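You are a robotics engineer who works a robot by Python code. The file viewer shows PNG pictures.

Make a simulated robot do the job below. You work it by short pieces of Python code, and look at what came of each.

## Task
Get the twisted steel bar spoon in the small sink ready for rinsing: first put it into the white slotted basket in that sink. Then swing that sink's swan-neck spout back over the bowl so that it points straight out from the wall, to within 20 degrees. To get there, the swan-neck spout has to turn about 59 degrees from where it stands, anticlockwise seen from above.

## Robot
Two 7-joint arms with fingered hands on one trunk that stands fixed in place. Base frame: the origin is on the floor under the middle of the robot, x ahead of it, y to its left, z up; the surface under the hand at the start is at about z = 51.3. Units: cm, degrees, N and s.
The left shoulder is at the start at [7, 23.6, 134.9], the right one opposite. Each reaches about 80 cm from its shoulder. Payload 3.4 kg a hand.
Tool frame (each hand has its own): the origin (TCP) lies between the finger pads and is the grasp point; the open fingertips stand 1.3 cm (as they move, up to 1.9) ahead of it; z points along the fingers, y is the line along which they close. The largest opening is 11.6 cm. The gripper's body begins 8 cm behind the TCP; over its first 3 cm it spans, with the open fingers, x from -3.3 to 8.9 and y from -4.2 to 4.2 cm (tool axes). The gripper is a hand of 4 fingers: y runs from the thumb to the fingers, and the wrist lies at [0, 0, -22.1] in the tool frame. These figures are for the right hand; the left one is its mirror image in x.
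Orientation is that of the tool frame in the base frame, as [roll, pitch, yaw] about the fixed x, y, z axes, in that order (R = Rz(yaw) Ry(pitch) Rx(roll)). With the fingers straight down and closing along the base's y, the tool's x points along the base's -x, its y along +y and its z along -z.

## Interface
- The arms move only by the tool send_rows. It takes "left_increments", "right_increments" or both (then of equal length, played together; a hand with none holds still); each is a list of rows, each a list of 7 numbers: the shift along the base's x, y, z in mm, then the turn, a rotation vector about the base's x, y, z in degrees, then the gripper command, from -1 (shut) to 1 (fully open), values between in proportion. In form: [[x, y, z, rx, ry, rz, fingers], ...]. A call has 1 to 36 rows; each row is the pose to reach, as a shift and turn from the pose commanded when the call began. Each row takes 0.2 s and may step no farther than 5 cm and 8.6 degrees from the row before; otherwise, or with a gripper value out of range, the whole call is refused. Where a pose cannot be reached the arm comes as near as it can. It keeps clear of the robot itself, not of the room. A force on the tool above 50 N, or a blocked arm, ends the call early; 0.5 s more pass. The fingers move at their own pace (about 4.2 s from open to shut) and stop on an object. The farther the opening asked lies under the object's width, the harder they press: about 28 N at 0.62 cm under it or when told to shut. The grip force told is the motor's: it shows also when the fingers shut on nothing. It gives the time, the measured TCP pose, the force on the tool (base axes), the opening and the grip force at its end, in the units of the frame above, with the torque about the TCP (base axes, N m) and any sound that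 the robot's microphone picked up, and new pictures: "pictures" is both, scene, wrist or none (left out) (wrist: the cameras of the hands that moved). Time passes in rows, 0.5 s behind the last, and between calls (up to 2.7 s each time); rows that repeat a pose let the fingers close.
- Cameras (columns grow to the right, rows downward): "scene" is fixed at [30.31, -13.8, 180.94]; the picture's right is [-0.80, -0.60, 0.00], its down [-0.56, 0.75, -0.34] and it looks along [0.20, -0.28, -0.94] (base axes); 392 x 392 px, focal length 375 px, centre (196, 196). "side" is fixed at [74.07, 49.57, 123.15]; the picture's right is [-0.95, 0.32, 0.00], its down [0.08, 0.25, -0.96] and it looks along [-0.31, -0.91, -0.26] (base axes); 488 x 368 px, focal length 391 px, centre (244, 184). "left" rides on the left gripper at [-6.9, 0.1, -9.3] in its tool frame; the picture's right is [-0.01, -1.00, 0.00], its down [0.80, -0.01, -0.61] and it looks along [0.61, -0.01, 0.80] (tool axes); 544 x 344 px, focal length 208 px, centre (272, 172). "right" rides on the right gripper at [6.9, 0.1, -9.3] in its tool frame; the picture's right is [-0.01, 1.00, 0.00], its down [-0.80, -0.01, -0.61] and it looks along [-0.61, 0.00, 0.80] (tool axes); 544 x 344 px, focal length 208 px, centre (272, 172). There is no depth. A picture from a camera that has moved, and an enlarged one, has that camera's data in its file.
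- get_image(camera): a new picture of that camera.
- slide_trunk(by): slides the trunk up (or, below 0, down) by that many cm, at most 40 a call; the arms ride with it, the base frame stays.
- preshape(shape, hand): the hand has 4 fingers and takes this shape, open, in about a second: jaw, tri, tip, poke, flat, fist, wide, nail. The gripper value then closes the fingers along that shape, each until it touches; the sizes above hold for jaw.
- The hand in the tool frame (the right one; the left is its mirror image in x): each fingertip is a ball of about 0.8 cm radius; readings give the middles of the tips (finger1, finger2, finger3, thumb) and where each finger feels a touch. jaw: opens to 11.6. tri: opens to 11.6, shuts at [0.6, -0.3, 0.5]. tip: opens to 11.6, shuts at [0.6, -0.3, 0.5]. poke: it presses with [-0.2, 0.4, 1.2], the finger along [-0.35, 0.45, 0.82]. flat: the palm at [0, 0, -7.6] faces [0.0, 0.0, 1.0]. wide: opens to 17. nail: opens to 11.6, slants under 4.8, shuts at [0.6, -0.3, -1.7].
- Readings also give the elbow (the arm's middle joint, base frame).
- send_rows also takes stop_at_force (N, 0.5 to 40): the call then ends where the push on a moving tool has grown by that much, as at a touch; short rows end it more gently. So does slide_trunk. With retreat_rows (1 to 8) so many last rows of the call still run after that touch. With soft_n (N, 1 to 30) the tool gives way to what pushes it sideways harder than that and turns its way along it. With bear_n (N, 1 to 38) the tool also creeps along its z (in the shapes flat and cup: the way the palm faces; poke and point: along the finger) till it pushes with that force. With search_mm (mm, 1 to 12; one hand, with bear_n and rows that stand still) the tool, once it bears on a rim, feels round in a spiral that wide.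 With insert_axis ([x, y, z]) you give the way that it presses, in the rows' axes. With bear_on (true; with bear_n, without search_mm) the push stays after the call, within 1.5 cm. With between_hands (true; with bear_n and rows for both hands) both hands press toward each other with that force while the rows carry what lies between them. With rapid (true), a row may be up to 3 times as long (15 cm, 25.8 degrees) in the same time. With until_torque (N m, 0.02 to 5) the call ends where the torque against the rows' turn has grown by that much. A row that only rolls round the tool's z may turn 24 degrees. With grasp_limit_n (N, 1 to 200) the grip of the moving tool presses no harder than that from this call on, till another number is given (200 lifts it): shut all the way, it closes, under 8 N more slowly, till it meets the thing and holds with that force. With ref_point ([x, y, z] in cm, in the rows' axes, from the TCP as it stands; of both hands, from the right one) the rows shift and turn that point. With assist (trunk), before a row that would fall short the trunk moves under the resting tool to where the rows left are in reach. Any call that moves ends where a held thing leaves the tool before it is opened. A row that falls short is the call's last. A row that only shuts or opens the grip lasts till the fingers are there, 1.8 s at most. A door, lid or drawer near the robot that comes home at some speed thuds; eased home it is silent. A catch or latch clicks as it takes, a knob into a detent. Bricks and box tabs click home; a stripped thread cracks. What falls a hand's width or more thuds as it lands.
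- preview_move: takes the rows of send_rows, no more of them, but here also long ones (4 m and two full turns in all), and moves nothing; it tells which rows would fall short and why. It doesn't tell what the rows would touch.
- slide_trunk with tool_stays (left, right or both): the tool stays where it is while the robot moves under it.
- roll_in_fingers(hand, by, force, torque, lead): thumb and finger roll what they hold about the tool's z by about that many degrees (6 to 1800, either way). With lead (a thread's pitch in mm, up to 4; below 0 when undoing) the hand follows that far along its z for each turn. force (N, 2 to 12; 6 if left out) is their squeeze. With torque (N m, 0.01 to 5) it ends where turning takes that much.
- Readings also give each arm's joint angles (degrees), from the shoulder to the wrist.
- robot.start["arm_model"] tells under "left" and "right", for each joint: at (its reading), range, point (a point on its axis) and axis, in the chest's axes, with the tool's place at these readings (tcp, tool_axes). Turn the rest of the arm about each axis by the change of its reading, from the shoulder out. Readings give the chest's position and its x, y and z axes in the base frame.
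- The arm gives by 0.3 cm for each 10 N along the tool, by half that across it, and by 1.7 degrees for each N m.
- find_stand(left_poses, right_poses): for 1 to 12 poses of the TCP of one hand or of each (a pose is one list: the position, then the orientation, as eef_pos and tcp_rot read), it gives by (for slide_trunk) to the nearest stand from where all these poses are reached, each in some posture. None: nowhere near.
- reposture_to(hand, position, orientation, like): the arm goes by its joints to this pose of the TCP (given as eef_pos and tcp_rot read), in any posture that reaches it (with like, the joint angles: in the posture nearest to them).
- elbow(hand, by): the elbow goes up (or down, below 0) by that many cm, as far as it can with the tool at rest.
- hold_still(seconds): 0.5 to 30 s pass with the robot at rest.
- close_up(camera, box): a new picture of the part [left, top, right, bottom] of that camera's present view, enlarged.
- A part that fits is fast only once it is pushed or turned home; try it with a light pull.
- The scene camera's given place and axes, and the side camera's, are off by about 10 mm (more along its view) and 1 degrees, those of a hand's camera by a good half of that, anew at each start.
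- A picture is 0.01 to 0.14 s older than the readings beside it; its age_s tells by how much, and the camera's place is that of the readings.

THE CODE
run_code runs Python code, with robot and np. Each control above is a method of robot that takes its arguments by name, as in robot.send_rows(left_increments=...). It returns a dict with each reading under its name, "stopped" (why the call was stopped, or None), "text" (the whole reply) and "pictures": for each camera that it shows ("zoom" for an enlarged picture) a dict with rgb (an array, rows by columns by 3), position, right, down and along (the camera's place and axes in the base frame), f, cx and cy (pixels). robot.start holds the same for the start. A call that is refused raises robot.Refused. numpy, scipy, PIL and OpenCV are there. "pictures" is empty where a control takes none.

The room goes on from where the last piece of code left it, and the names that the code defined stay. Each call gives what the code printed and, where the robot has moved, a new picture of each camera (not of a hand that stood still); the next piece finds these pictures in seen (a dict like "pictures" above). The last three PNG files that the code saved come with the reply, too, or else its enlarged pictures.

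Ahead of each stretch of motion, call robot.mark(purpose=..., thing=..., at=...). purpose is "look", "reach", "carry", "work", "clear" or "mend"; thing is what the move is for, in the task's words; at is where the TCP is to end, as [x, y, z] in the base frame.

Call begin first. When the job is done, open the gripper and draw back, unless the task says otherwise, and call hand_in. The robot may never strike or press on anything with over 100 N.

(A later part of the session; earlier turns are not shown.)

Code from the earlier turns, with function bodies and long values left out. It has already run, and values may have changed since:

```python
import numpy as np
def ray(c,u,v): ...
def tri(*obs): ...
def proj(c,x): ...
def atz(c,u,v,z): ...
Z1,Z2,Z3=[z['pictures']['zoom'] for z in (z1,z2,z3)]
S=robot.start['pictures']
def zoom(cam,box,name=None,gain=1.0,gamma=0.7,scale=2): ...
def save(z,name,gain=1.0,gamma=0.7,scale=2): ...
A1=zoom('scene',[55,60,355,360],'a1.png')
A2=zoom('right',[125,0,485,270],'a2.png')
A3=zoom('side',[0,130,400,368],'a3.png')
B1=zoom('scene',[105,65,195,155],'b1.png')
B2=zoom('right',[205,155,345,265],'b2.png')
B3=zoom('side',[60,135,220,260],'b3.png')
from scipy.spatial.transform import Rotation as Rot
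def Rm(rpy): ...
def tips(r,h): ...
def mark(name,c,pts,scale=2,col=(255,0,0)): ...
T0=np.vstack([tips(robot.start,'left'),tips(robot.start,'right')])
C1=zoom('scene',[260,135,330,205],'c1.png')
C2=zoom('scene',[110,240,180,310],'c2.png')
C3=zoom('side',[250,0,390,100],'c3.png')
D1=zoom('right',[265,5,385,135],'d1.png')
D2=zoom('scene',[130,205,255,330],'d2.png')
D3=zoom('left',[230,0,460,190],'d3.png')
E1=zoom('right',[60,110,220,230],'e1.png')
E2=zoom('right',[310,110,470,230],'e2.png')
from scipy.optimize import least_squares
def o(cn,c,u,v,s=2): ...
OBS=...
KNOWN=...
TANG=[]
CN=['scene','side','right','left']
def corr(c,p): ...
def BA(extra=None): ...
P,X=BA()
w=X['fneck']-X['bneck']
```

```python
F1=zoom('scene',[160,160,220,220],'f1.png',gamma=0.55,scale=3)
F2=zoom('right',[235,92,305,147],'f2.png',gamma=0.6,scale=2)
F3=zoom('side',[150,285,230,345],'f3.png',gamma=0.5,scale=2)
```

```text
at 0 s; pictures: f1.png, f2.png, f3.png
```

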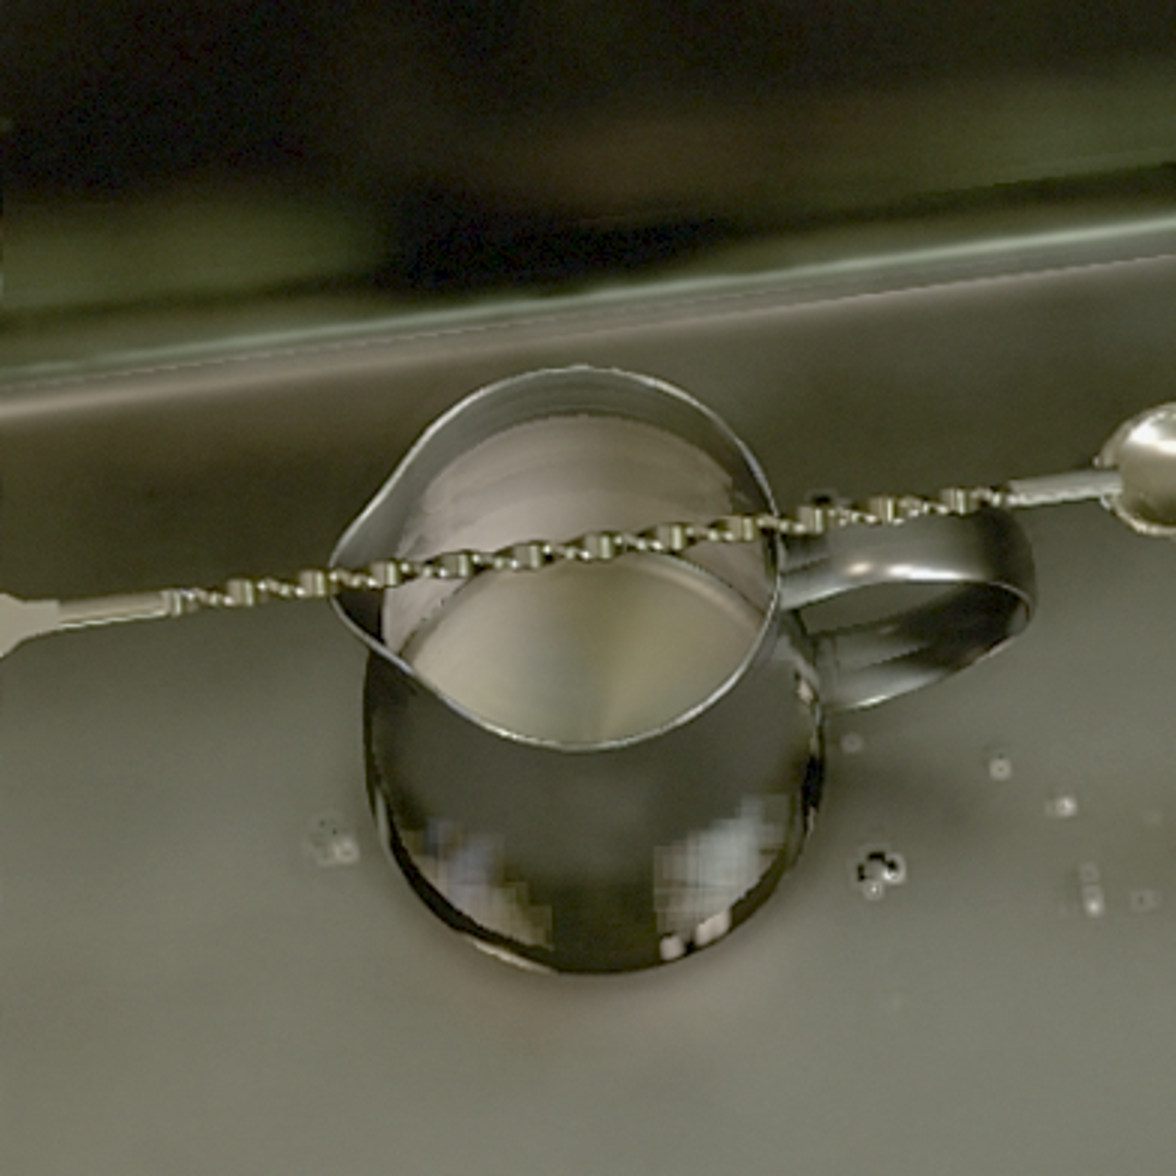

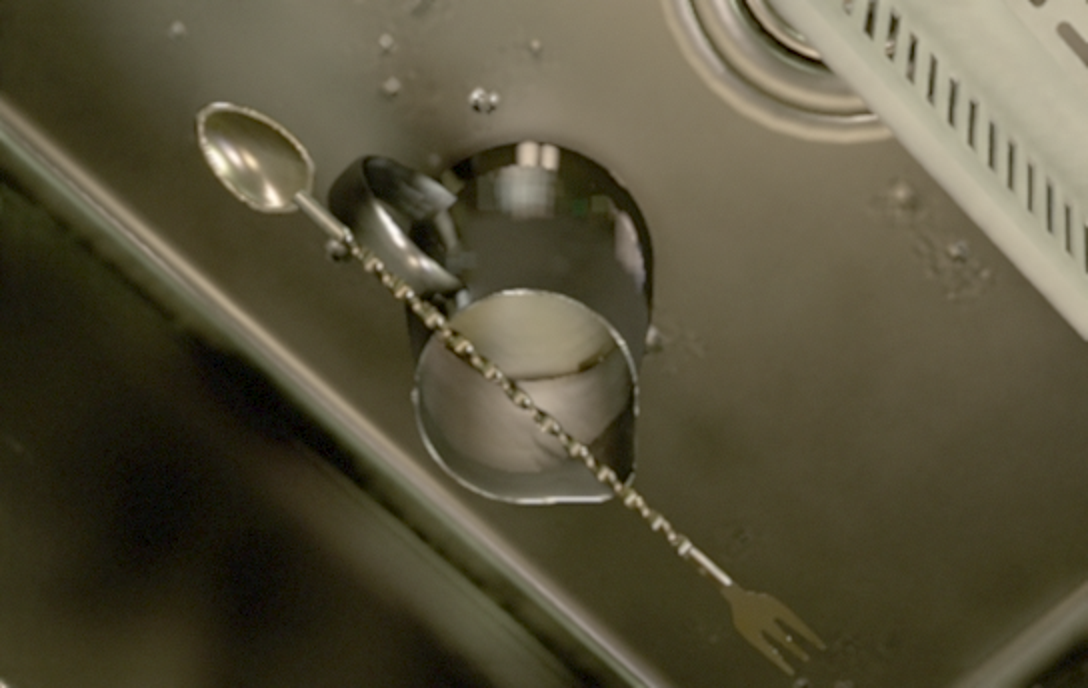

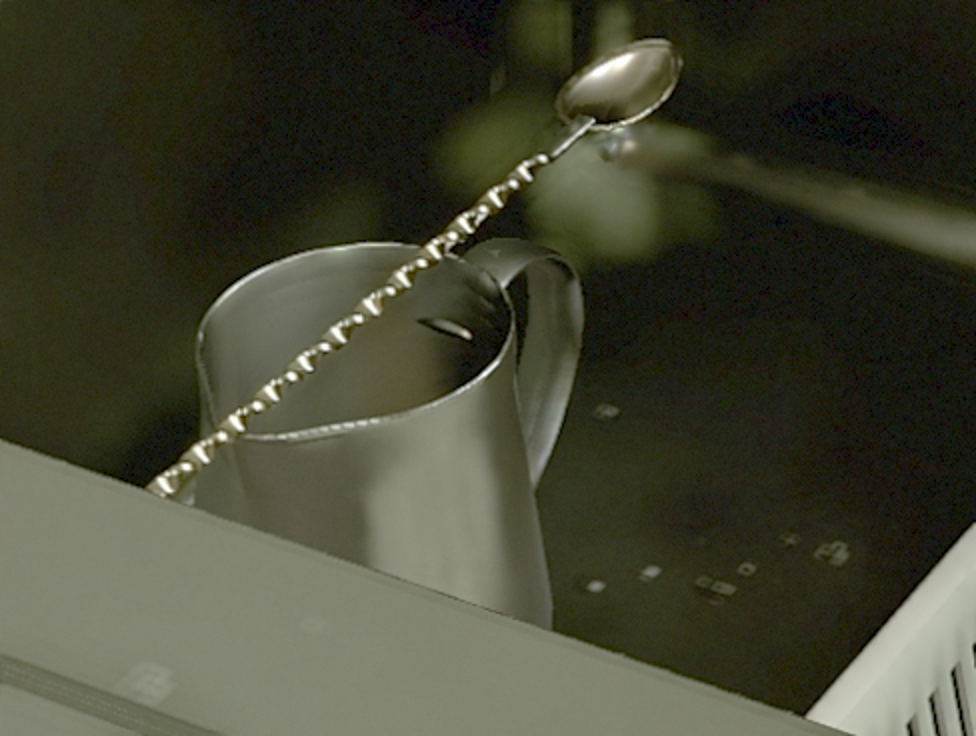

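```python
a=np.radians(45.2);U=np.array([np.cos(a),np.sin(a),0]);W=np.array([-np.sin(a),np.cos(a),0]);Zv=np.array([0,0,1.])
M=np.array([U,W,Zv])
def s_(p): return M@np.array(p,float)
def b_(q): return M.T@np.array(q,float)
f1,f2,f3=corr(F1,P['scene']),corr(F2,P['right']),corr(F3,P['side'])
rim=[(f1,3,[(580,367),(660,384),(735,440),(779,560),(755,660),(690,718),(590,749),(510,735),(500,381)]),
     (f2,2,[(520,291),(590,312),(630,360),(415,400),(440,462),(500,498),(470,303)]),
     (f3,2,[(370,244),(280,261),(215,305),(513,320),(480,378),(400,415),(490,277)])]
def rr(x):
    return [np.linalg.norm((lambda p,d:(p+d*(x[2]-p[2])/d[2]))(*ray(c,u/s,v/s))[:2]-x[:2])-x[3] for c,s,pp in rim for u,v in pp]
s=least_squares(rr,[60,-46,62,3.7]);print('rim',s.x,s_(s.x[:3]),np.abs(s.fun).max());JUG=s.x
tw1=tri((f1,1008/3,494/3),(f2,345/2,237/2),(f3,550/2,156/2));tw2=tri((f1,166/3,603/3),(f2,690/2,550/2))
print(tw1,s_(tw1[0]),tw2,s_(tw2[0]))
print('fork tip',s_(atz(f2,808/2,659/2,62.3)))
for n in X: print(n,s_(X[n]))
a1=corr(A1,P['scene']);a2=corr(A2,P['right']);a3=corr(A3,P['side'])
for uv in [(140,233),(535,186),(553,205),(638,600),(620,619),(300,662),(126,255),(135,520)]: print('bowl edge',s_(atz(a1,uv[0]/2,uv[1]/2,78.3)))
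d1=corr(D1,P['right']);d2=corr(D2,P['scene']);d3=corr(D3,P['left'])
for z in (57,58,59,60):
    print(z,'back',s_(atz(d2,300/2,157/2,z)),s_(atz(d1,420/2,545/2,z)),s_(atz(f3,900/2,611/2,z)))
    print('  right',s_(atz(d2,700/2,330/2,z)),s_(atz(d1,360/2,182/2,z)),s_(atz(d3,600/2,238/2,z)),'left',s_(atz(d2,47/2,300/2,z)),'front',s_(atz(d2,400/2,611/2,z)))
print('big sink corner',tri((a3,513/2,288/2),(corr(E1,P['right']),66/2,94/2)))
def ori(lean,side=0):
    # tool x = -U, z down, leaned so that wrist is toward +W by lean, toward -U by side
    R0=np.array([-U,W,-Zv]).T
    return (Rot.from_rotvec(-U*lean,degrees=True)*Rot.from_rotvec(-W*side,degrees=True)).as_matrix()@R0
def rpy(R): return Rot.from_matrix(R).as_euler('xyz',degrees=True)
G=np.array([JUG[0],JUG[1],62.4])
for lean in (0,5,10,15,20,25):
    R=ori(lean);print(lean,s_(-R[:,2]),robot.find_stand(right_poses=[list(G)+list(rpy(R)),list(G+[0,0,10])+list(rpy(R))])['text'])
```

```text
rim [ 60.18 -46.05  61.89   3.5 ] [  9.73 -75.15  61.89] 0.08110741635571861
(array([ 54.8 , -51.35,  62.28]), [0.11, 0.05, 0.13]) [  2.18 -75.07  62.28] (array([ 65.15, -40.86,  62.47]), [0.02, 0.02]) [ 16.91 -75.02  62.47]
fork tip [ 22.68 -75.1   62.3 ]
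OBL [ 45.86 -98.17  79.77]
RBLt [ 41.   -93.86  79.75]
RBLb [ 39.16 -91.58  78.3 ]
OBR [-26.09 -98.17  79.73]
RBRt [-21.1  -93.86  79.74]
RBRb [-19.33 -91.52  78.3 ]
RFRt [-21.04 -30.66  79.77]
noz [ 25.52 -78.36 102.66]
collar [ 10.92 -87.8   85.35]
base [ 10.94 -87.75  78.32]
sBL [ 23.5  -57.19  51.25]
sBR [  2.01 -57.19  51.29]
sFR [  2.06 -43.42  51.21]
sFL [ 23.53 -43.41  51.28]
seed [ -8.59 -51.25  50.94]
seed2 [ 29.92 -37.92  49.59]
btip [ -3.29 -74.97  62.46]
bneck [  0.48 -75.08  62.28]
fneck [ 18.72 -74.91  62.48]
jspout [ 14.16 -75.48  61.88]
bowl edge [ 32.95 -85.04  78.3 ]
bowl edge [-13.75 -84.85  78.3 ]
bowl edge [-15.37 -82.09  78.3 ]
bowl edge [-15.29 -36.56  78.3 ]
bowl edge [-13.06 -34.96  78.3 ]
bowl edge [ 19.64 -35.09  78.3 ]
bowl edge [ 34.72 -82.44  78.3 ]
bowl edge [ 35.34 -51.59  78.3 ]
57 back [ 15.5 -62.5  57. ] [ 15.83 -62.79  57.  ] [  7.04 -62.71  57.  ]
  right [ -4.39 -50.35  57.  ] [ -4.38 -50.46  57.  ] [ -4.79 -50.58  57.  ] left [ 29.76 -56.54  57.  ] front [ 13.2  -38.24  57.  ]
58 back [ 15.48 -62.25  58.  ] [ 15.47 -62.63  58.  ] [  8.24 -62.04  58.  ]
  right [ -4.26 -50.2   58.  ] [ -4.49 -50.44  58.  ] [ -4.38 -50.44  58.  ] left [ 29.62 -56.34  58.  ] front [ 13.19 -38.19  58.  ]
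59 back [ 15.45 -62.    59.  ] [ 15.11 -62.47  59.  ] [  9.44 -61.36  59.  ]
  right [ -4.12 -50.03  59.  ] [ -4.61 -50.44  59.  ] [ -3.98 -50.29  59.  ] left [ 29.48 -56.13  59.  ] front [ 13.18 -38.12  59.  ]
60 back [ 15.43 -61.74  60.  ] [ 14.73 -62.31  60.  ] [ 10.64 -60.69  60.  ]
  right [ -3.99 -49.89  60.  ] [ -4.72 -50.43  60.  ] [ -3.58 -50.14  60.  ] left [ 29.34 -55.93  60.  ] front [ 13.17 -38.07  60.  ]
big sink corner (array([ 43.43, -93.81,  88.37]), [5.43, 5.43])
0 [0. 0. 1.] by: None
5 [0.   0.09 1.  ] by: None
10 [-0.    0.17  0.98] by: -50.0
15 [0.   0.26 0.97] by: -40.0
20 [0.   0.34 0.94] by: -40.0
25 [0.   0.42 0.91] by: -50.0
at 0 s; pictures: scene, side
```

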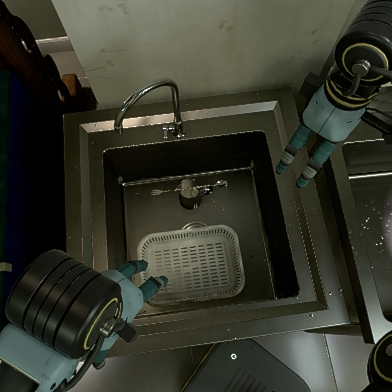

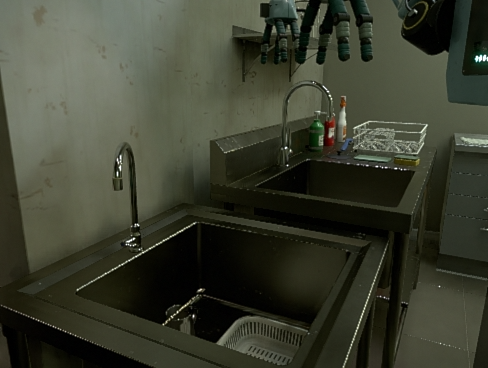

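```python
AM=robot.start['arm_model']['right']
def fk(q,AM=AM):
    pts=[np.array(p,float) for p in AM['point']]+[np.array(AM['tcp'],float)]
    ax=[np.array(a,float)/np.linalg.norm(a) for a in AM['axis']];T=np.array(AM['tool_axes']).T
    for i in range(7):
        R=Rot.from_rotvec(ax[i]*(q[i]-AM['at'][i]),degrees=True).as_matrix()
        for j in range(i+1,8): pts[j]=pts[i]+R@(pts[j]-pts[i])
        for j in range(i+1,7): ax[j]=R@ax[j]
        T=R@T
    return pts,T
for e in (2,10,20,30,40,50,60):
    q=list(AM['at']);q[3]=e;p,_=fk(q);print(e,np.linalg.norm(p[5]-p[1]))
def row(p0,R0,p,R,g):
    return list(map(float,np.r_[(np.array(p)-p0)*10,Rot.from_matrix(R@R0.T).as_rotvec(degrees=True),g]))
p0=np.array(robot.start['right_eef_pos']);R0=Rm(robot.start['right_tcp_rot'])
for dz in (32,36,40):
  for lean in (15,18,22):
    R=ori(lean);off=np.array([0,0,dz])
    wr=G-22.1*R[:,2];print('dz',dz,'lean',lean,'dist',np.linalg.norm(wr-[6.96,-23.47,134.8-dz]))
    rows=[row(p0,R0,G-10*R[:,2]+off,R,-0.7),row(p0,R0,G+off,R,-0.7),row(p0,R0,G-6*R[:,2]+off,R,-1),row(p0,R0,b_([12.75,-50.3,63])+off,ori(0),-1),row(p0,R0,b_([12.75,-50.3,52.7])+off,ori(0),-1)]
    print(robot.preview_move(right_increments=rows)['text'])
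```

```text
2 57.79899285235264
10 57.9881481802788
20 57.828385639100546
30 57.22969504868618
40 56.19667045177292
50 54.737242604126564
60 52.86262498522735
dz 32 lean 15 dist 55.895220766224725
every row is in reach
right fingertips at the last pose, as now bent (base frame): [[38.6, -22.9, 84.3], [41.2, -20.2, 84.3], [50.6, -29.5, 84.3], [47.9, -32.2, 84.3]]
dz 32 lean 18 dist 55.061173935551736
every row is in reach
right fingertips at the last pose, as now bent (base frame): [[38.6, -22.9, 84.3], [41.2, -20.2, 84.3], [50.6, -29.5, 84.3], [47.9, -32.2, 84.3]]
dz 32 lean 22 dist 54.025461168388254
every row is in reach
right fingertips at the last pose, as now bent (base frame): [[38.6, -22.9, 84.3], [41.2, -20.2, 84.3], [50.6, -29.5, 84.3], [47.9, -32.2, 84.3]]
dz 36 lean 15 dist 54.66124212449719
every row is in reach
right fingertips at the last pose, as now bent (base frame): [[38.6, -22.9, 88.3], [41.2, -20.2, 88.3], [50.6, -29.5, 88.3], [47.9, -32.2, 88.3]]
dz 36 lean 18 dist 53.78363754193337
every row is in reach
right fingertips at the last pose, as now bent (base frame): [[38.6, -22.9, 88.3], [41.2, -20.2, 88.3], [50.6, -29.5, 88.3], [47.9, -32.2, 88.3]]
dz 36 lean 22 dist 52.682791876896914
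every row is in reach
right fingertips at the last pose, as now bent (base frame): [[38.6, -22.9, 88.3], [41.2, -20.2, 88.3], [50.6, -29.5, 88.3], [47.9, -32.2, 88.3]]
dz 40 lean 15 dist 53.69755186859838
every row is in reach
right fingertips at the last pose, as now bent (base frame): [[38.6, -22.9, 92.3], [41.2, -20.2, 92.3], [50.6, -29.5, 92.3], [47.9, -32.2, 92.3]]
dz 40 lean 18 dist 52.77903427804499
every row is in reach
right fingertips at the last pose, as now bent (base frame): [[38.6, -22.9, 92.3], [41.2, -20.2, 92.3], [50.6, -29.5, 92.3], [47.9, -32.2, 92.3]]
dz 40 lean 22 dist 51.61591484640995
every row is in reach
right fingertips at the last pose, as now bent (base frame): [[38.6, -22.9, 92.3], [41.2, -20.2, 92.3], [50.6, -29.5, 92.3], [47.9, -32.2, 92.3]]
at 0 s; pictures: scene, side
```

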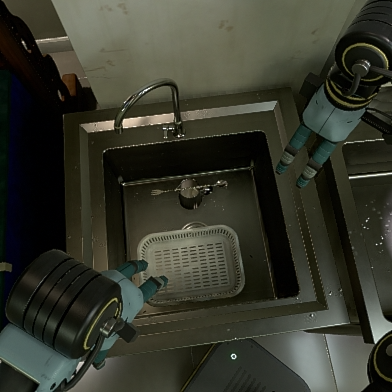

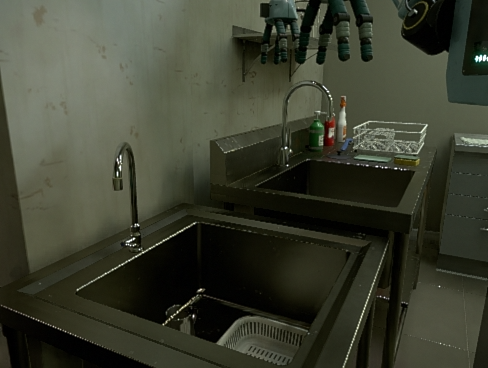

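```python
robot.mark(purpose='reach',thing='twisted steel bar spoon',at=[32.8,-45.4,92.7])
r=robot.slide_trunk(by=-36)
print(r['text'])
```

```text
clock: 5.0
left_eef_pos: [40.36, -7.88, 91.59]
left_tcp_rot: [179.9, -0.1, 180.0]
left_force: [0.2, -0.7, -0.5]
left_moment: [0.04, 0.01, -0.02]
left_width: 11.61
left_finger_force: 0.1
left_shape: jaw
left_fingertips: [[-1.91, 6.68, 0.55], [1.84, 6.58, 0.51], [1.91, -6.65, 0.47], [-1.88, -6.61, 0.46]]
left_joint angles: [110.2, 1.1, -85.6, 79.5, -70.8, 98.1, -9.4]
left_elbow: [32.33, 21.4, 108.46]
right_eef_pos: [32.94, -45.47, 92.71]
right_tcp_rot: [179.9, -0.2, 180.0]
right_force: [0.9, -0.2, 1.2]
right_moment: [-0.02, 0.03, 0.0]
right_width: 11.61
right_finger_force: 0.2
right_shape: jaw
right_fingertips: [[1.9, 6.63, 0.52], [-1.93, 6.62, 0.54], [-1.93, -6.57, 0.5], [1.85, -6.58, 0.47]]
right_joint angles: [24.0, 133.1, -21.1, 111.8, -50.6, 84.1, 92.5]
right_elbow: [2.08, -44.21, 116.27]
trunk travel left (down, up): [-49.5, 44.5]
chest position: [0.22, -0.15, 98.86]
chest axes: [[1.0, 0.0, -0.002], [0.0, 1.0, 0.0017], [0.002, -0.0017, 1.0]]
at 5 s; pictures: scene, right, left, side
```

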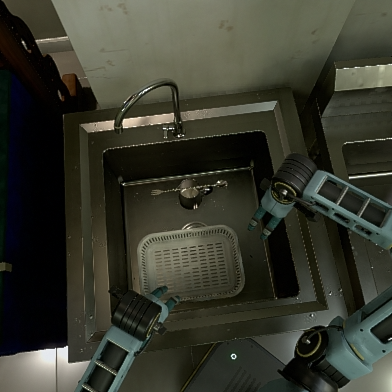

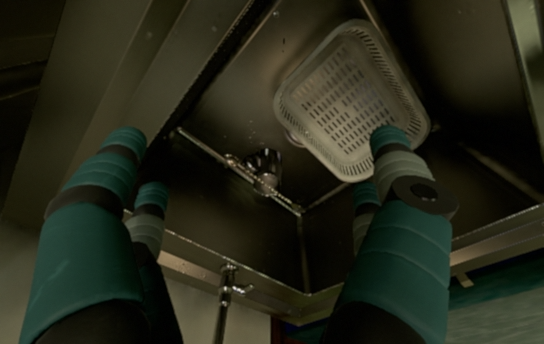

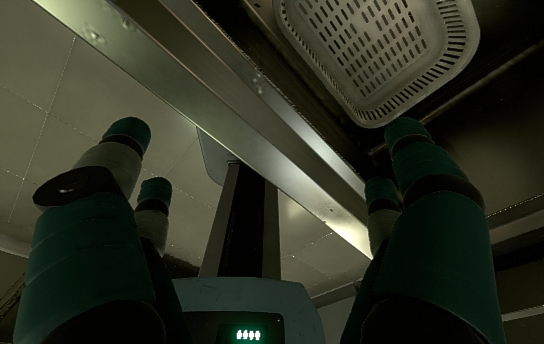

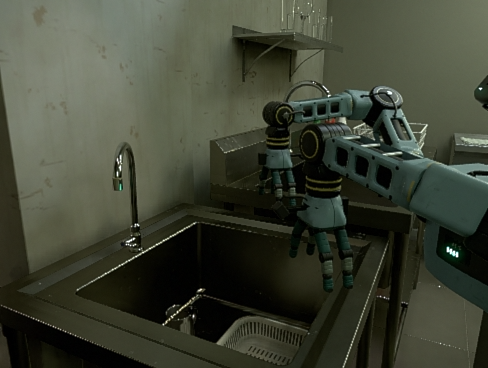

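```python
r1=r
G1=zoom('right',[210,135,315,220],'g1.png',gamma=0.55)
circ=[np.array([JUG[0]+JUG[3]*np.cos(t),JUG[1]+JUG[3]*np.sin(t),JUG[2]]) for t in np.radians(np.arange(0,360,45))]
mark('g1.png',corr(G1,P['right']),[X['btip'],X['bneck'],X['fneck'],tw1[0],tw2[0]]+circ)
G2=zoom('right',[180,230,340,344],'g2.png',gamma=0.55)
mark('g2.png',corr(G2,P['right']),[X[n] for n in ('base','collar','OBL','RBLt','RBLb')])
G3=zoom('right',[265,15,440,185],'g3.png',gamma=0.6)
mark('g3.png',corr(G3,P['right']),[X[n] for n in ('sBL','sBR','sFR','sFL','seed')])
```

```text
at 5 s; pictures: g1.png, g2.png, g3.png
```

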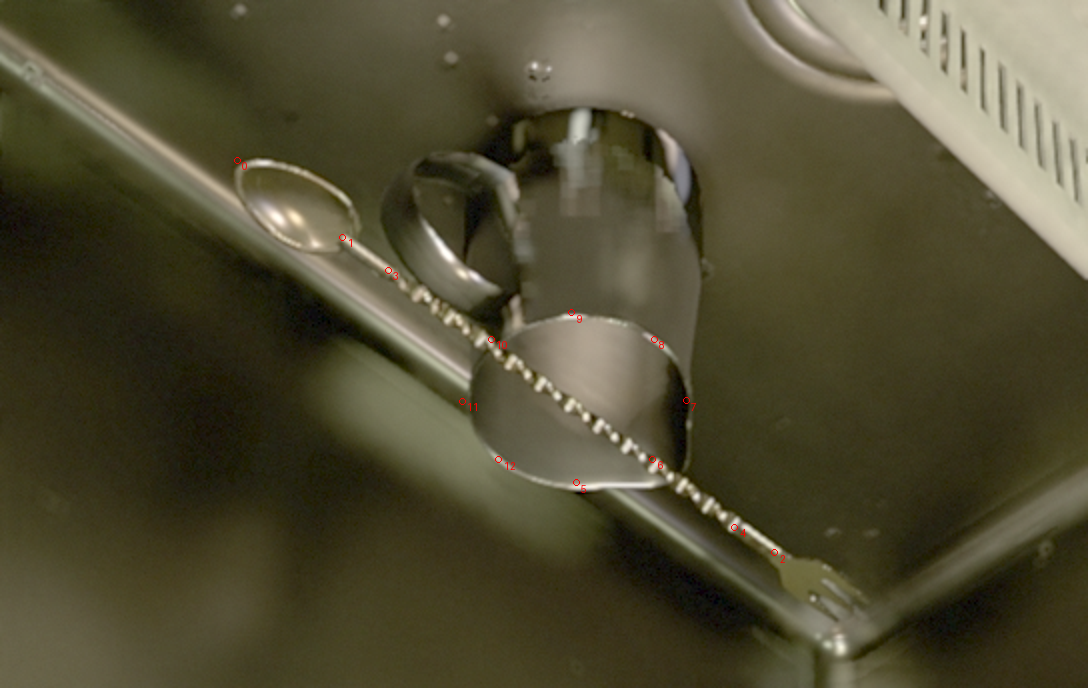

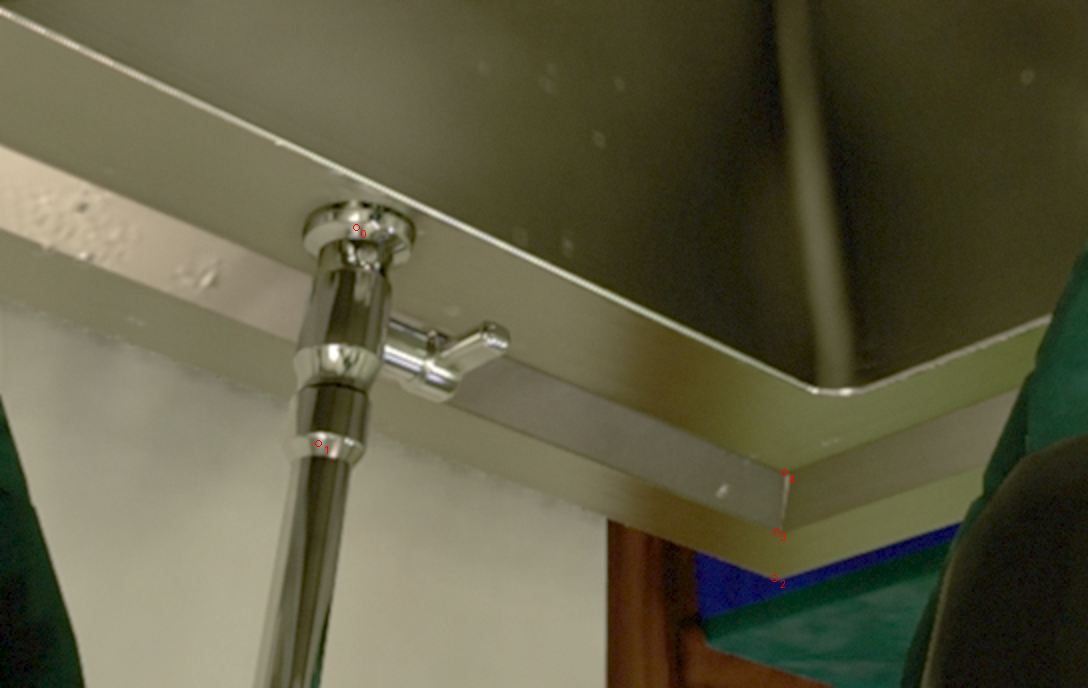

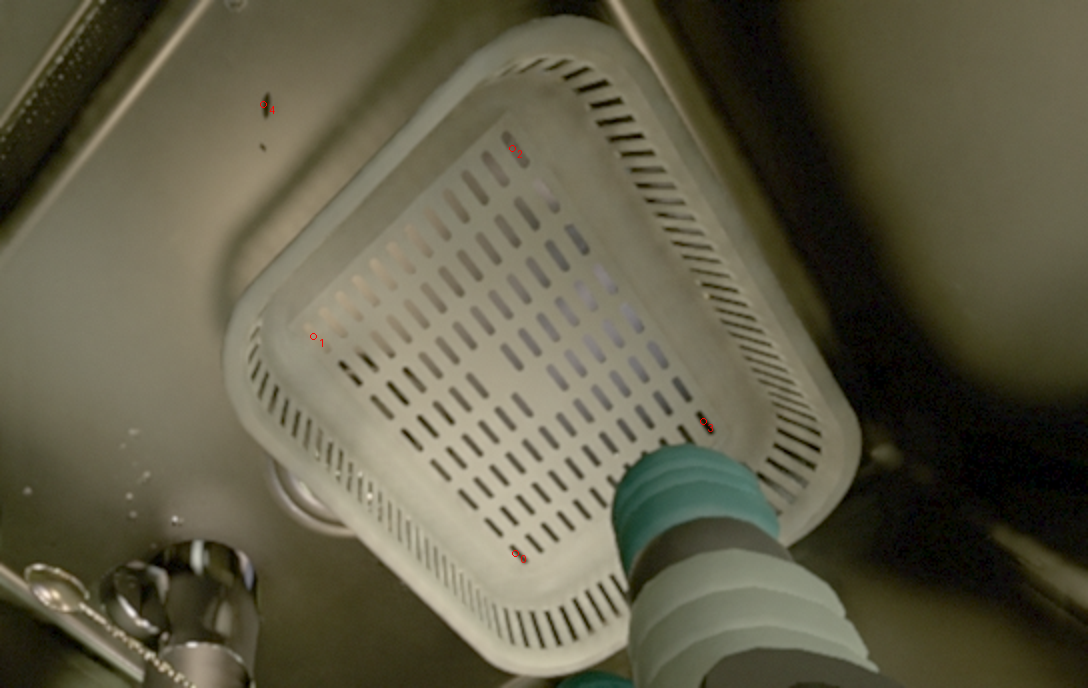

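```python
from scipy.spatial.transform import Slerp
def ease(t): return t*t*(3-2*t)
def bez(pts,t):
    pts=[np.array(p,float) for p in pts]
    while len(pts)>1: pts=[a*(1-t)+b*t for a,b in zip(pts,pts[1:])]
    return pts[0]
def slerp(Ra,Rb,t): return Rot.from_rotvec(Rot.from_matrix(Rb@Ra.T).as_rotvec()*t).as_matrix()@Ra
def gv(w): return w/11.6*2-1
def pose(r,h='right'): return np.array(r[h+'_eef_pos'],float),Rm(r[h+'_tcp_rot'])
def check(rows):
    a=np.vstack([np.zeros(7),rows])
    print('n',len(rows),'max step cm',np.linalg.norm(np.diff(a[:,:3],axis=0),axis=1).max()/10,'deg',max((Rot.from_rotvec(a[i+1,3:6],degrees=True)*Rot.from_rotvec(a[i,3:6],degrees=True).inv()).magnitude() for i in range(len(rows)))*57.3)
def show(r):
    print('stopped',r['stopped'])
    print('\n'.join(l for l in r['text'].split('\n') if not l.startswith('left_')))
    print('sink frame',s_(r['right_eef_pos']))
RG=ori(15)
G=b_([9.85,-75.08,62.35])
p0,R0=pose(r1)
PRE=G-4.5*RG[:,2]
ctrl=[p0,b_([2,-62,88]),G-14*RG[:,2],PRE]
N=20;rows=[]
for i in range(1,N+1):
    t=i/N
    rows.append(row(p0,R0,bez(ctrl,ease(t)),slerp(R0,RG,ease(min(1,t/0.85))),max(gv(1.4),1-i*0.1)))
check(rows)
pv=robot.preview_move(right_increments=rows);print(pv['text'])
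if pv['text'].startswith('every row'):
    robot.mark(purpose='reach',thing='twisted steel bar spoon',at=list(map(float,G)))
    r=robot.send_rows(right_increments=rows);show(r);print('aim',PRE,rpy(RG))
```

```text
n 20 max step cm 3.078719019132573 deg 4.191525276353409
right hand would fall short: row 19, 20 (row 19: joint 1, 2 at its end (1 is at the shoulder); short by 0.3 cm and 0.0 degrees; another posture of the arm reaches the last pose; with assist the robot looks for a place from which the rows are in reach)
right fingertips at the last pose, as now bent (base frame): [[53.4, -41.8, 64.5], [56.0, -39.1, 64.6], [65.1, -48.1, 68.0], [62.4, -50.8, 68.0]]
at 5 s; pictures: scene, side
```

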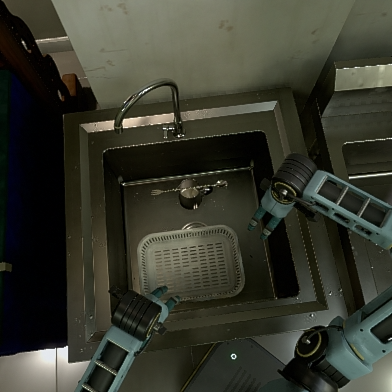

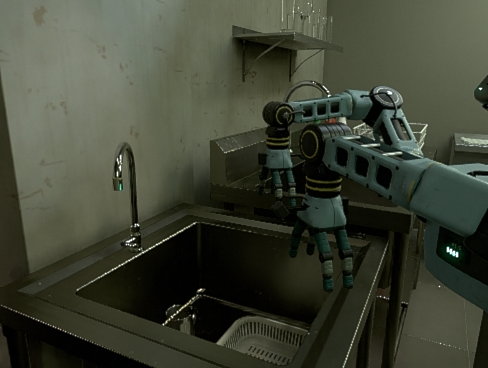

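```python
def chest(r): return np.array(r['chest position']),np.array(r['chest axes']).T
def fkb(q,r):
    c,C=chest(r);pts,T=fk(q);return [c+C@p for p in pts],C@T
lo,hi=np.array(AM['range']).T
def ik(p,R,q0,r,elb=None,w=0.002):
    def f(q):
        pts,T=fkb(q,r)
        e=np.r_[pts[7]-p,Rot.from_matrix(T@R.T).as_rotvec()*30,(q-q0)*w]
        if elb is not None: e=np.r_[e,(pts[3][2]-elb)*0.2]
        return e
    s=least_squares(f,np.clip(q0,lo+.1,hi-.1),bounds=(lo,hi));return s.x,np.linalg.norm(s.fun[:6])
q0=np.array(r1['right_joint angles'])
print(fkb(q0,r1)[0][7],p0)
for e in (86,90,94,98,101):
    q,er=ik(G,RG,np.array([85,35,60,50,0,60,0.]),r1,e);print(e,q,er,fkb(q,r1)[0][3])
B=b_([12.75,-50.3,52.7])
tail=[row(p0,R0,G,RG,-1),row(p0,R0,G-5*RG[:,2],RG,-1),row(p0,R0,B+[0,0,10],ori(0),-1),row(p0,R0,B,ori(0),-1)]
def mk(ctrl,N=20,tr=0.85):
    return [row(p0,R0,bez(ctrl,ease(i/N)),slerp(R0,RG,ease(min(1,i/N/tr))),max(gv(1.4),1-i*0.1)) for i in range(1,N+1)]
cands={'straight':[p0,PRE],'q':[p0,G-12*RG[:,2],PRE],'low':[p0,b_([-3,-58,78]),G-10*RG[:,2],PRE],'lower':[p0,b_([-4,-55,72]),G-10*RG[:,2],PRE]}
for n,c in cands.items():
  for tr in (0.85,1):
    print(n,tr,robot.preview_move(right_increments=mk(c,tr=tr)+tail)['text'].split('\n')[0])
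```

```text
[ 32.55 -45.1   92.9 ] [ 32.94 -45.47  92.71]
86 [ 59.38  -3.41  60.53  50.52 128.67  74.11   5.75] 0.0024772583964240437 [ 31.29 -24.38  86.09]
90 [ 70.86  -6.88  85.7   50.5  105.89  64.49   0.46] 0.001561787896560379 [ 33.   -23.08  90.05]
94 [ 81.82  -5.46 109.04  50.5   83.74  54.58  -0.51] 0.0022603617022441 [ 34.03 -23.6   94.02]
98 [ 92.41   1.12 134.63  50.51  54.56  44.03   4.77] 0.0013807898304108953 [ 34.32 -26.08  98.  ]
101 [ 96.66   5.87 147.    51.06  37.42  39.66  10.44] 0.08367375223950227 [ 34.1  -27.85  99.62]
straight 0.85 right hand would fall short: row 20, 21, 24 (row 20: joint 1, 2 at its end (1 is at the shoulder); short by 0.5 cm and 0.0 degrees; another posture of the arm reaches the last pose; with assist the robot looks for a place from which the rows are in reach)
straight 1 right hand would fall short: row 20, 21, 24 (row 20: joint 1, 2 at its end (1 is at the shoulder); short by 0.5 cm and 0.0 degrees; another posture of the arm reaches the last pose; with assist the robot looks for a place from which the rows are in reach)
q 0.85 right hand would fall short: row 19, 20, 21, 24 (row 19: joint 1, 2 at its end (1 is at the shoulder); short by 0.5 cm and 0.0 degrees; another posture of the arm reaches the last pose; with assist the robot looks for a place from which the rows are in reach)
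q 1 right hand would fall short: row 19, 20, 21, 24 (row 19: joint 1, 2 at its end (1 is at the shoulder); short by 0.5 cm and 1.0 degrees; another posture of the arm reaches the last pose; with assist the robot looks for a place from which the rows are in reach)
low 0.85 right hand would fall short: row 19, 20, 21, 24 (row 19: joint 1, 2 at its end (1 is at the shoulder); short by 0.4 cm and 0.0 degrees; another posture of the arm reaches the last pose; with assist the robot looks for a place from which the rows are in reach)
low 1 right hand would fall short: row 19, 20, 21, 24 (row 19: joint 1, 2 at its end (1 is at the shoulder); short by 0.5 cm and 1.0 degrees; another posture of the arm reaches the last pose; with assist the robot looks for a place from which the rows are in reach)
lower 0.85 right hand would fall short: row 19, 20, 21, 24 (row 19: joint 1, 2 at its end (1 is at the shoulder); short by 0.4 cm and 0.0 degrees; another posture of the arm reaches the last pose; with assist the robot looks for a place from which the rows are in reach)
lower 1 right hand would fall short: row 19, 20, 21, 24 (row 19: joint 1, 2 at its end (1 is at the shoulder); short by 0.5 cm and 1.0 degrees; another posture of the arm reaches the last pose; with assist the robot looks for a place from which the rows are in reach)
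at 5 s; pictures: scene, side
```

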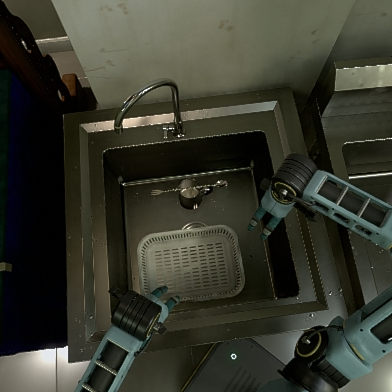

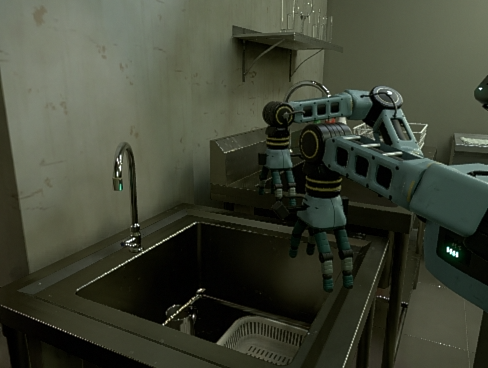

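```python
for e in (90,94,98,101):
    q,er=ik(G,RG,np.array([85,45,-90,50,-90,60,30.]),r1,e);print('G',e,q,round(er,2),s_(fkb(q,r1)[0][3]))
for e in (90,94,98,101):
    q,er=ik(B,ori(0),np.array([85,35,-90,80,-90,60,30.]),r1,e);print('B',e,q,round(er,2),s_(fkb(q,r1)[0][3]))
for MID,RM_,e in [(b_([2,-63,84]),slerp(R0,RG,0.7),106),(b_([5,-66,80]),slerp(R0,RG,0.8),106),(b_([5,-66,80]),slerp(R0,RG,0.8),111)]:
    qm,er=ik(MID,RM_,np.array([100,50,-90,80,-80,80,50.]),r1,e);print('MID',qm,er)
    for t in np.linspace(0,1,9):
        pts,T=fkb(q0+(qm-q0)*t,r1);print(round(t,2),'tcp',s_(pts[7]),'wrist',s_(pts[5]),'elbow',s_(pts[3]))
```

```text
G 90 [  62.59   44.81  -67.89   50.52 -118.01   69.83   51.41] 0.0 [-10.47 -47.52  90.04]
G 94 [  78.08   45.88 -100.96   50.52  -96.9    60.39   54.68] 0.0 [ -9.89 -48.51  94.  ]
G 98 [  92.87   40.   -135.91   50.54  -70.69   49.32   53.22] 0.0 [ -7.45 -48.65  97.94]
G 101 [  96.68   36.75 -147.     51.1   -60.49   45.54   51.32] 0.09 [ -6.31 -48.46  99.15]
B 90 [  63.99   51.22  -98.74   90.27 -108.32   61.76   89.78] 0.0 [-13.55 -47.48  90.  ]
B 94 [  80.32   47.3  -121.47   90.27  -98.57   51.73   92.65] 0.0 [-10.91 -48.56  93.98]
B 98 [  93.44   38.66 -142.19   90.27  -86.14   40.02   93.31] 0.0 [ -7.04 -48.58  97.97]
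B 101 [  96.14   35.8  -147.     90.4   -82.23   36.83   92.85] 0.06 [ -5.87 -48.37  98.96]
MID [ 145.66   71.96 -142.79  102.43  -85.44   85.52   81.83] 0.002994744291057277
0.0 tcp [ -9.07 -54.87  92.9 ] wrist [ -9.07 -54.87 115.04] elbow [-29.88 -32.63 116.35]
0.12 tcp [-11.67 -55.94  90.02] wrist [-14.7  -56.67 111.94] elbow [-33.49 -32.67 111.56]
0.25 tcp [-11.46 -56.39  86.25] wrist [-16.9  -58.21 107.63] elbow [-35.15 -33.81 106.6 ]
0.38 tcp [ -8.9  -56.53  82.79] wrist [-15.76 -59.53 103.62] elbow [-34.97 -35.89 102.36]
0.5 tcp [ -5.05 -56.56  80.4 ] wrist [-12.17 -60.41 101.  ] elbow [-33.37 -38.55  99.56]
0.62 tcp [ -1.16 -56.79  79.29] wrist [ -7.41 -60.64 100.18] elbow [-30.91 -41.28  98.62]
0.75 tcp [  1.74 -57.69  79.45] wrist [ -2.76 -60.25 100.97] elbow [-28.23 -43.54  99.59]
0.88 tcp [  2.95 -59.73  80.92] wrist [  0.76 -59.54 102.95] elbow [-25.94 -44.85 102.21]
1.0 tcp [  2. -63.  84.] wrist [  2.51 -58.97 105.76] elbow [-24.51 -44.84 105.95]
MID [ 131.05   65.32 -137.12   94.28  -86.25   76.57   77.13] 0.001565916324384672
0.0 tcp [ -9.07 -54.87  92.9 ] wrist [ -9.07 -54.87 115.04] elbow [-29.88 -32.63 116.35]
0.12 tcp [-11.25 -56.58  89.6 ] wrist [-14.43 -57.27 111.5 ] elbow [-33.19 -33.24 111.55]
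0.25 tcp [-10.85 -57.58  85.37] wrist [-16.43 -59.27 106.73] elbow [-34.58 -34.77 106.68]
0.38 tcp [ -8.16 -58.11  81.32] wrist [-15.14 -60.89 102.15] elbow [-34.17 -37.07 102.53]
0.5 tcp [ -4.14 -58.37  78.23] wrist [-11.35 -61.97  98.85] elbow [-32.29 -39.83  99.75]
0.62 tcp [  0.05 -58.74  76.39] wrist [ -6.28 -62.35  97.3 ] elbow [-29.45 -42.59  98.74]
0.75 tcp [  3.38 -59.8   75.9 ] wrist [ -1.2  -62.14  97.43] elbow [-26.25 -44.89  99.59]
0.88 tcp [  5.17 -62.14  76.93] wrist [  2.91 -61.67  98.95] elbow [-23.23 -46.3  102.14]
1.0 tcp [  5. -66.  80.] wrist [  5.39 -61.38 101.65] elbow [-20.86 -46.48 105.97]
MID [ 137.53   61.27 -147.     94.09  -81.44   72.26   76.63] 0.09158652998944336
0.0 tcp [ -9.07 -54.87  92.9 ] wrist [ -9.07 -54.87 115.04] elbow [-29.88 -32.63 116.35]
0.12 tcp [-11.03 -56.47  89.22] wrist [-14.68 -57.42 111.03] elbow [-33.34 -33.31 111.23]
0.25 tcp [-10.04 -57.28  84.64] wrist [-16.45 -59.48 105.72] elbow [-34.63 -35.01 106.09]
0.38 tcp [ -6.61 -57.49  80.45] wrist [-14.54 -61.05 100.81] elbow [-33.93 -37.55 101.86]
0.5 tcp [ -1.99 -57.37  77.39] wrist [-10.08 -61.94  97.49] elbow [-31.68 -40.5   99.27]
0.62 tcp [  2.41 -57.44  75.66] wrist [ -4.6  -62.07  96.14] elbow [-28.51 -43.34  98.71]
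0.75 tcp [  5.45 -58.51  75.25] wrist [  0.46 -61.69  96.58] elbow [-25.13 -45.52 100.23]
0.88 tcp [  6.48 -61.32  76.46] wrist [  4.03 -61.3   98.46] elbow [-22.17 -46.55 103.5 ]
1.0 tcp [  5.06 -66.02  80.04] wrist [  5.48 -61.41 101.69] elbow [-20.12 -46.09 107.97]
at 5 s; pictures: none, as the robot has not moved
```

```python
H1=zoom('scene',[270,40,392,162],'h1.png',gamma=0.55)
H2=zoom('side',[195,70,488,290],'h2.png',gamma=0.6)
mark('h2.png',corr(H2,P['side']),fkb(q0,r1)[0])
```

```text
at 5 s; pictures: h1.png, h2.png
```

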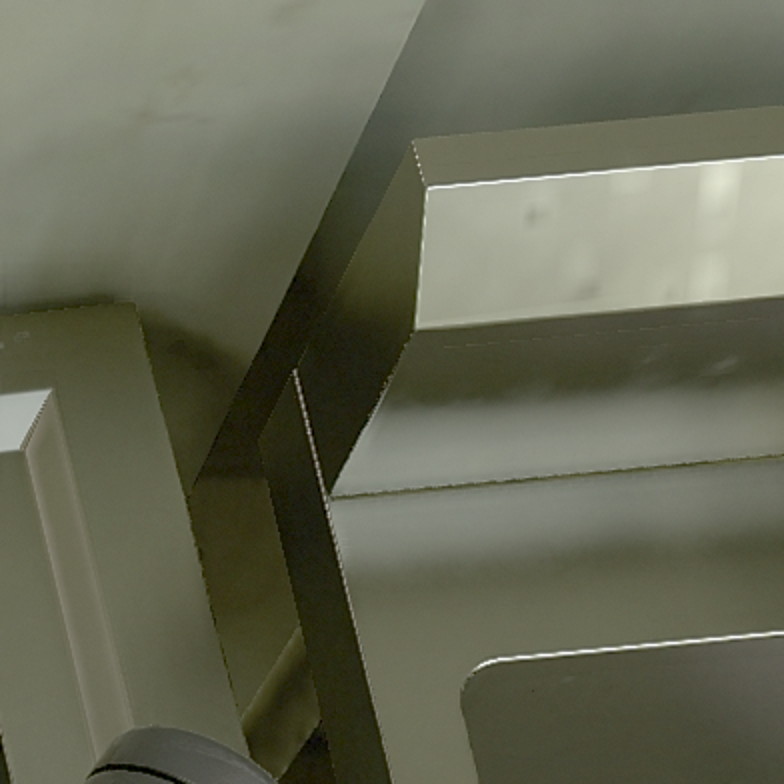

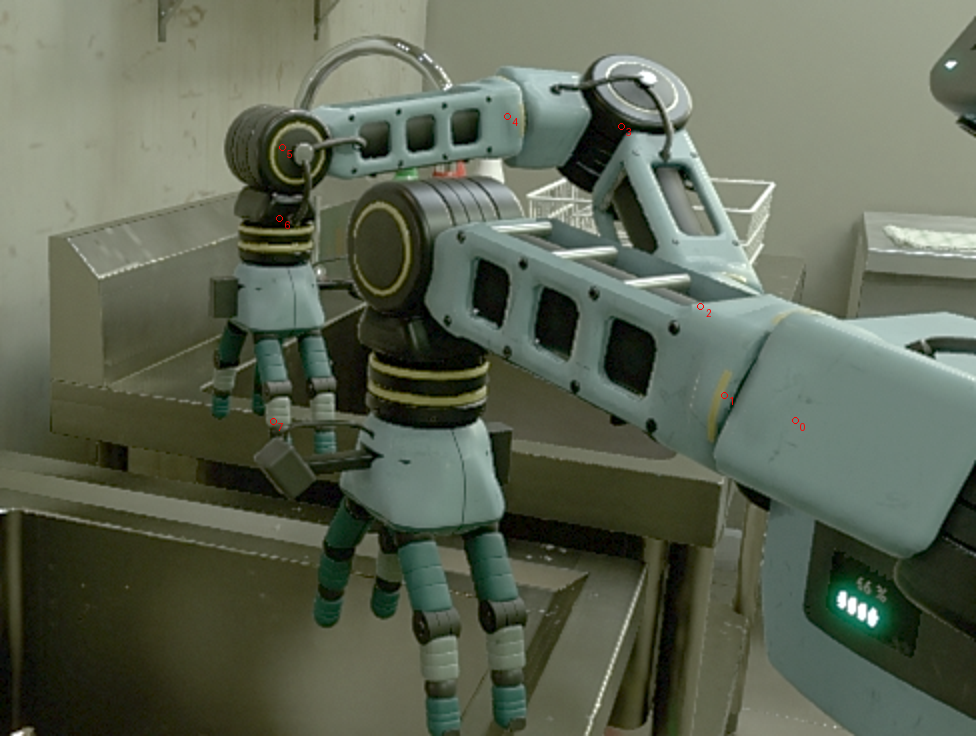

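```python
h1=corr(H1,P['scene']);h2=corr(H2,P['side'])
for a_,b2_ in [((295,369),(51,380)),((328,496),(101,388)),((414,140),(49,236))]:
    x,e=tri((h1,a_[0]/2,a_[1]/2),(h2,b2_[0]/2,b2_[1]/2));print(s_(x),e)
print(s_(atz(h2,720/2,484/2,85)))
print('px per cm at elbow',2*h2['f']/((fkb(q0,r1)[0][3]-h2['position'])@h2['along']))
MID=b_([6,-67,79]);RMID=slerp(R0,RG,0.85)
qm,er=ik(MID,RMID,np.array([100,50,-90,80,-80,80,50.]),r1,101);print('MID',MID,qm,er)
for t in np.linspace(0,1,11):
    pts,T=fkb(q0+(qm-q0)*t,r1)
    tp=np.array([s_(pts[7]+T@np.array([x,y,1.3])) for x in(-3.3,3.3) for y in (-7.4,7.4)])
    print(round(t,2),'tcp',s_(pts[7]),'tips min',tp.min(0),'cam',s_(pts[7]+T@[8.9,0,-8]),'elbow',s_(pts[3]))
```

```text
[-29.71 -88.7   87.31] [0.09, 0.09]
[-29.63 -82.31  87.21] [0.08, 0.08]
[-29.79 -88.7  102.9 ] [0.06, 0.06]
[-34.34 -21.78  85.  ]
px per cm at elbow 11.928860061013031
MID [ 51.77 -42.95  79.  ] [ 102.63   68.78 -102.87   91.34  -97.59   84.57   74.35] 0.0006851524555217444
0.0 tcp [ -9.07 -54.87  92.9 ] tips min [-16.65 -62.43  91.6 ] cam [-15.34 -48.55 100.9 ] elbow [-29.88 -32.63 116.35]
0.1 tcp [-10.84 -56.63  90.96] tips min [-18.35 -64.12  89.07] cam [-17.58 -50.22  98.49] elbow [-32.11 -33.36 113.11]
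0.2 tcp [-11.6  -58.05  88.39] tips min [-18.96 -65.53  86.01] cam [-18.81 -51.76  95.57] elbow [-33.47 -34.45 109.76]
0.3 tcp [-11.26 -59.22  85.54] tips min [-18.43 -66.76  82.81] cam [-18.97 -53.23  92.46] elbow [-33.95 -35.88 106.54]
0.4 tcp [ -9.91 -60.21  82.76] tips min [-16.84 -67.85  79.81] cam [-18.1  -54.68  89.5 ] elbow [-33.59 -37.58 103.65]
0.5 tcp [ -7.73 -61.07  80.32] tips min [-14.39 -68.86  77.34] cam [-16.37 -56.13  86.97] elbow [-32.47 -39.48 101.29]
0.6 tcp [ -5.02 -61.9   78.44] tips min [-11.33 -69.83  75.62] cam [-13.99 -57.6   85.08] elbow [-30.71 -41.46  99.62]
0.7 tcp [ -2.05 -62.79  77.26] tips min [ -7.95 -70.84  74.84] cam [-11.22 -59.12  84.02] elbow [-28.47 -43.38  98.74]
0.8 tcp [  0.91 -63.86  76.9 ] tips min [ -4.5  -71.96  75.13] cam [ -8.29 -60.73  83.87] elbow [-25.9  -45.11  98.69]
0.9 tcp [  3.65 -65.24  77.44] tips min [ -1.18 -73.28  75.23] cam [ -5.41 -62.42  84.74] elbow [-23.18 -46.53  99.46]
1.0 tcp [  6. -67.  79.] tips min [  1.84 -74.84  76.05] cam [ -2.73 -64.18  86.69] elbow [-20.47 -47.52 100.99]
at 5 s; pictures: none, as the robot has not moved
```

```python
MID=b_([6.5,-66.5,87.5]);RMID=slerp(R0,RG,0.85)
qm,er=ik(MID,RMID,np.array([100,50,-90,80,-80,80,50.]),r1,104);print('MID',MID,qm,er)
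zmin=200
for t in np.linspace(0,1,11):
    pts,T=fkb(q0+(qm-q0)*t,r1)
    tp=np.array([s_(pts[7]+T@np.array([x,y,1.3])) for x in(-3.3,3.3) for y in (-7.4,7.4)]);zmin=min(zmin,tp[:,2].min())
    print(round(t,2),'tcp',s_(pts[7]),'tips min',tp.min(0),'elbow',s_(pts[3]))
if zmin>81 and er<0.05:
    robot.mark(purpose='reach',thing='twisted steel bar spoon',at=list(map(float,MID)))
    r=robot.reposture_to(hand='right',position=list(map(float,MID)),orientation=list(map(float,rpy(RMID))),like=list(map(float,qm)));show(r)
```

```text
MID [ 51.77 -42.25  87.5 ] [ 114.65   65.78 -104.06   88.57  -92.36   94.36   72.56] 0.0006476528691823591
0.0 tcp [ -9.07 -54.87  92.9 ] tips min [-16.65 -62.43  91.6 ] elbow [-29.88 -32.63 116.35]
0.1 tcp [-10.82 -56.42  91.4 ] tips min [-18.3  -63.91  89.39] elbow [-32.34 -33.25 112.88]
0.2 tcp [-11.43 -57.68  89.26] tips min [-18.72 -65.16  86.66] elbow [-33.76 -34.35 109.3 ]
0.3 tcp [-10.84 -58.75  86.9 ] tips min [-17.86 -66.28  83.84] elbow [-34.16 -35.87 105.91]
0.4 tcp [ -9.16 -59.69  84.72] tips min [-15.87 -67.33  81.39] elbow [-33.6  -37.75 103.  ]
0.5 tcp [ -6.67 -60.55  83.04] tips min [-13.03 -68.32  79.63] elbow [-32.21 -39.83 100.81]
0.6 tcp [ -3.71 -61.41  82.06] tips min [ -9.68 -69.31  78.83] elbow [-30.16 -41.97  99.51]
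0.7 tcp [ -0.63 -62.34  81.93] tips min [ -6.19 -70.34  79.14] elbow [-27.67 -43.96  99.21]
0.8 tcp [  2.26 -63.45  82.72] tips min [ -2.85 -71.49  80.68] elbow [-24.94 -45.64  99.91]
0.9 tcp [  4.7  -64.83  84.54] tips min [  0.06 -72.82  82.41] elbow [-22.21 -46.82 101.54]
1.0 tcp [  6.5 -66.5  87.5] tips min [  2.34 -74.34  84.55] elbow [-19.66 -47.36 103.99]
at 5 s; pictures: none, as the robot has not moved
```

```python
MID=b_([8.5,-66,88]);RMID=slerp(R0,RG,0.9)
qm,er=ik(MID,RMID,np.array([100,50,-90,80,-80,80,50.]),r1,103);print('MID',MID,qm,er)
cl=200
for t in np.linspace(0,1,41):
    pts,T=fkb(q0+(qm-q0)*t,r1)
    tp=np.array([s_(pts[7]+T@np.array([x,y,1.3])) for x in(-3.3,3.3) for y in (-7.4,7.4)])
    cl=min(cl,np.hypot(np.maximum(tp[:,0]+15.3,0),np.maximum(tp[:,2]-78.3,0)).min())
print('clearance',cl)
if cl>2.5 and er<0.05:
    robot.mark(purpose='reach',thing='twisted steel bar spoon',at=list(map(float,MID)))
    r=robot.reposture_to(hand='right',position=list(map(float,MID)),orientation=list(map(float,rpy(RMID))),like=list(map(float,qm)));show(r)
```

```text
MID [ 52.82 -40.47  88.  ] [106.76  63.25 -93.49  87.81 -95.83  97.35  72.27] 0.0004678879626257099
clearance 3.08793809500354
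stopped None
clock: 8.2
right_eef_pos: [52.87, -40.47, 87.87]
right_tcp_rot: [-166.6, 0.4, -139.3]
right_force: [0.1, 0.3, 0.2]
right_moment: [0.01, 0.0, 0.01]
right_width: 11.61
right_finger_force: 0.1
right_shape: jaw
right_fingertips: [[1.9, 6.63, 0.52], [-1.93, 6.62, 0.54], [-1.93, -6.57, 0.5], [1.85, -6.58, 0.47]]
right_joint angles: [104.8, 63.5, -90.5, 88.7, -96.7, 98.7, 72.8]
right_elbow: [21.27, -46.84, 102.63]
trunk travel left (down, up): [-49.5, 44.5]
chest position: [0.27, -0.23, 98.83]
chest axes: [[1.0, 0.0, -0.0028], [0.0, 1.0, 0.0016], [0.0028, -0.0016, 1.0]]
sink frame [  8.54 -66.03  87.87]
at 8 s; pictures: scene, right, side
```

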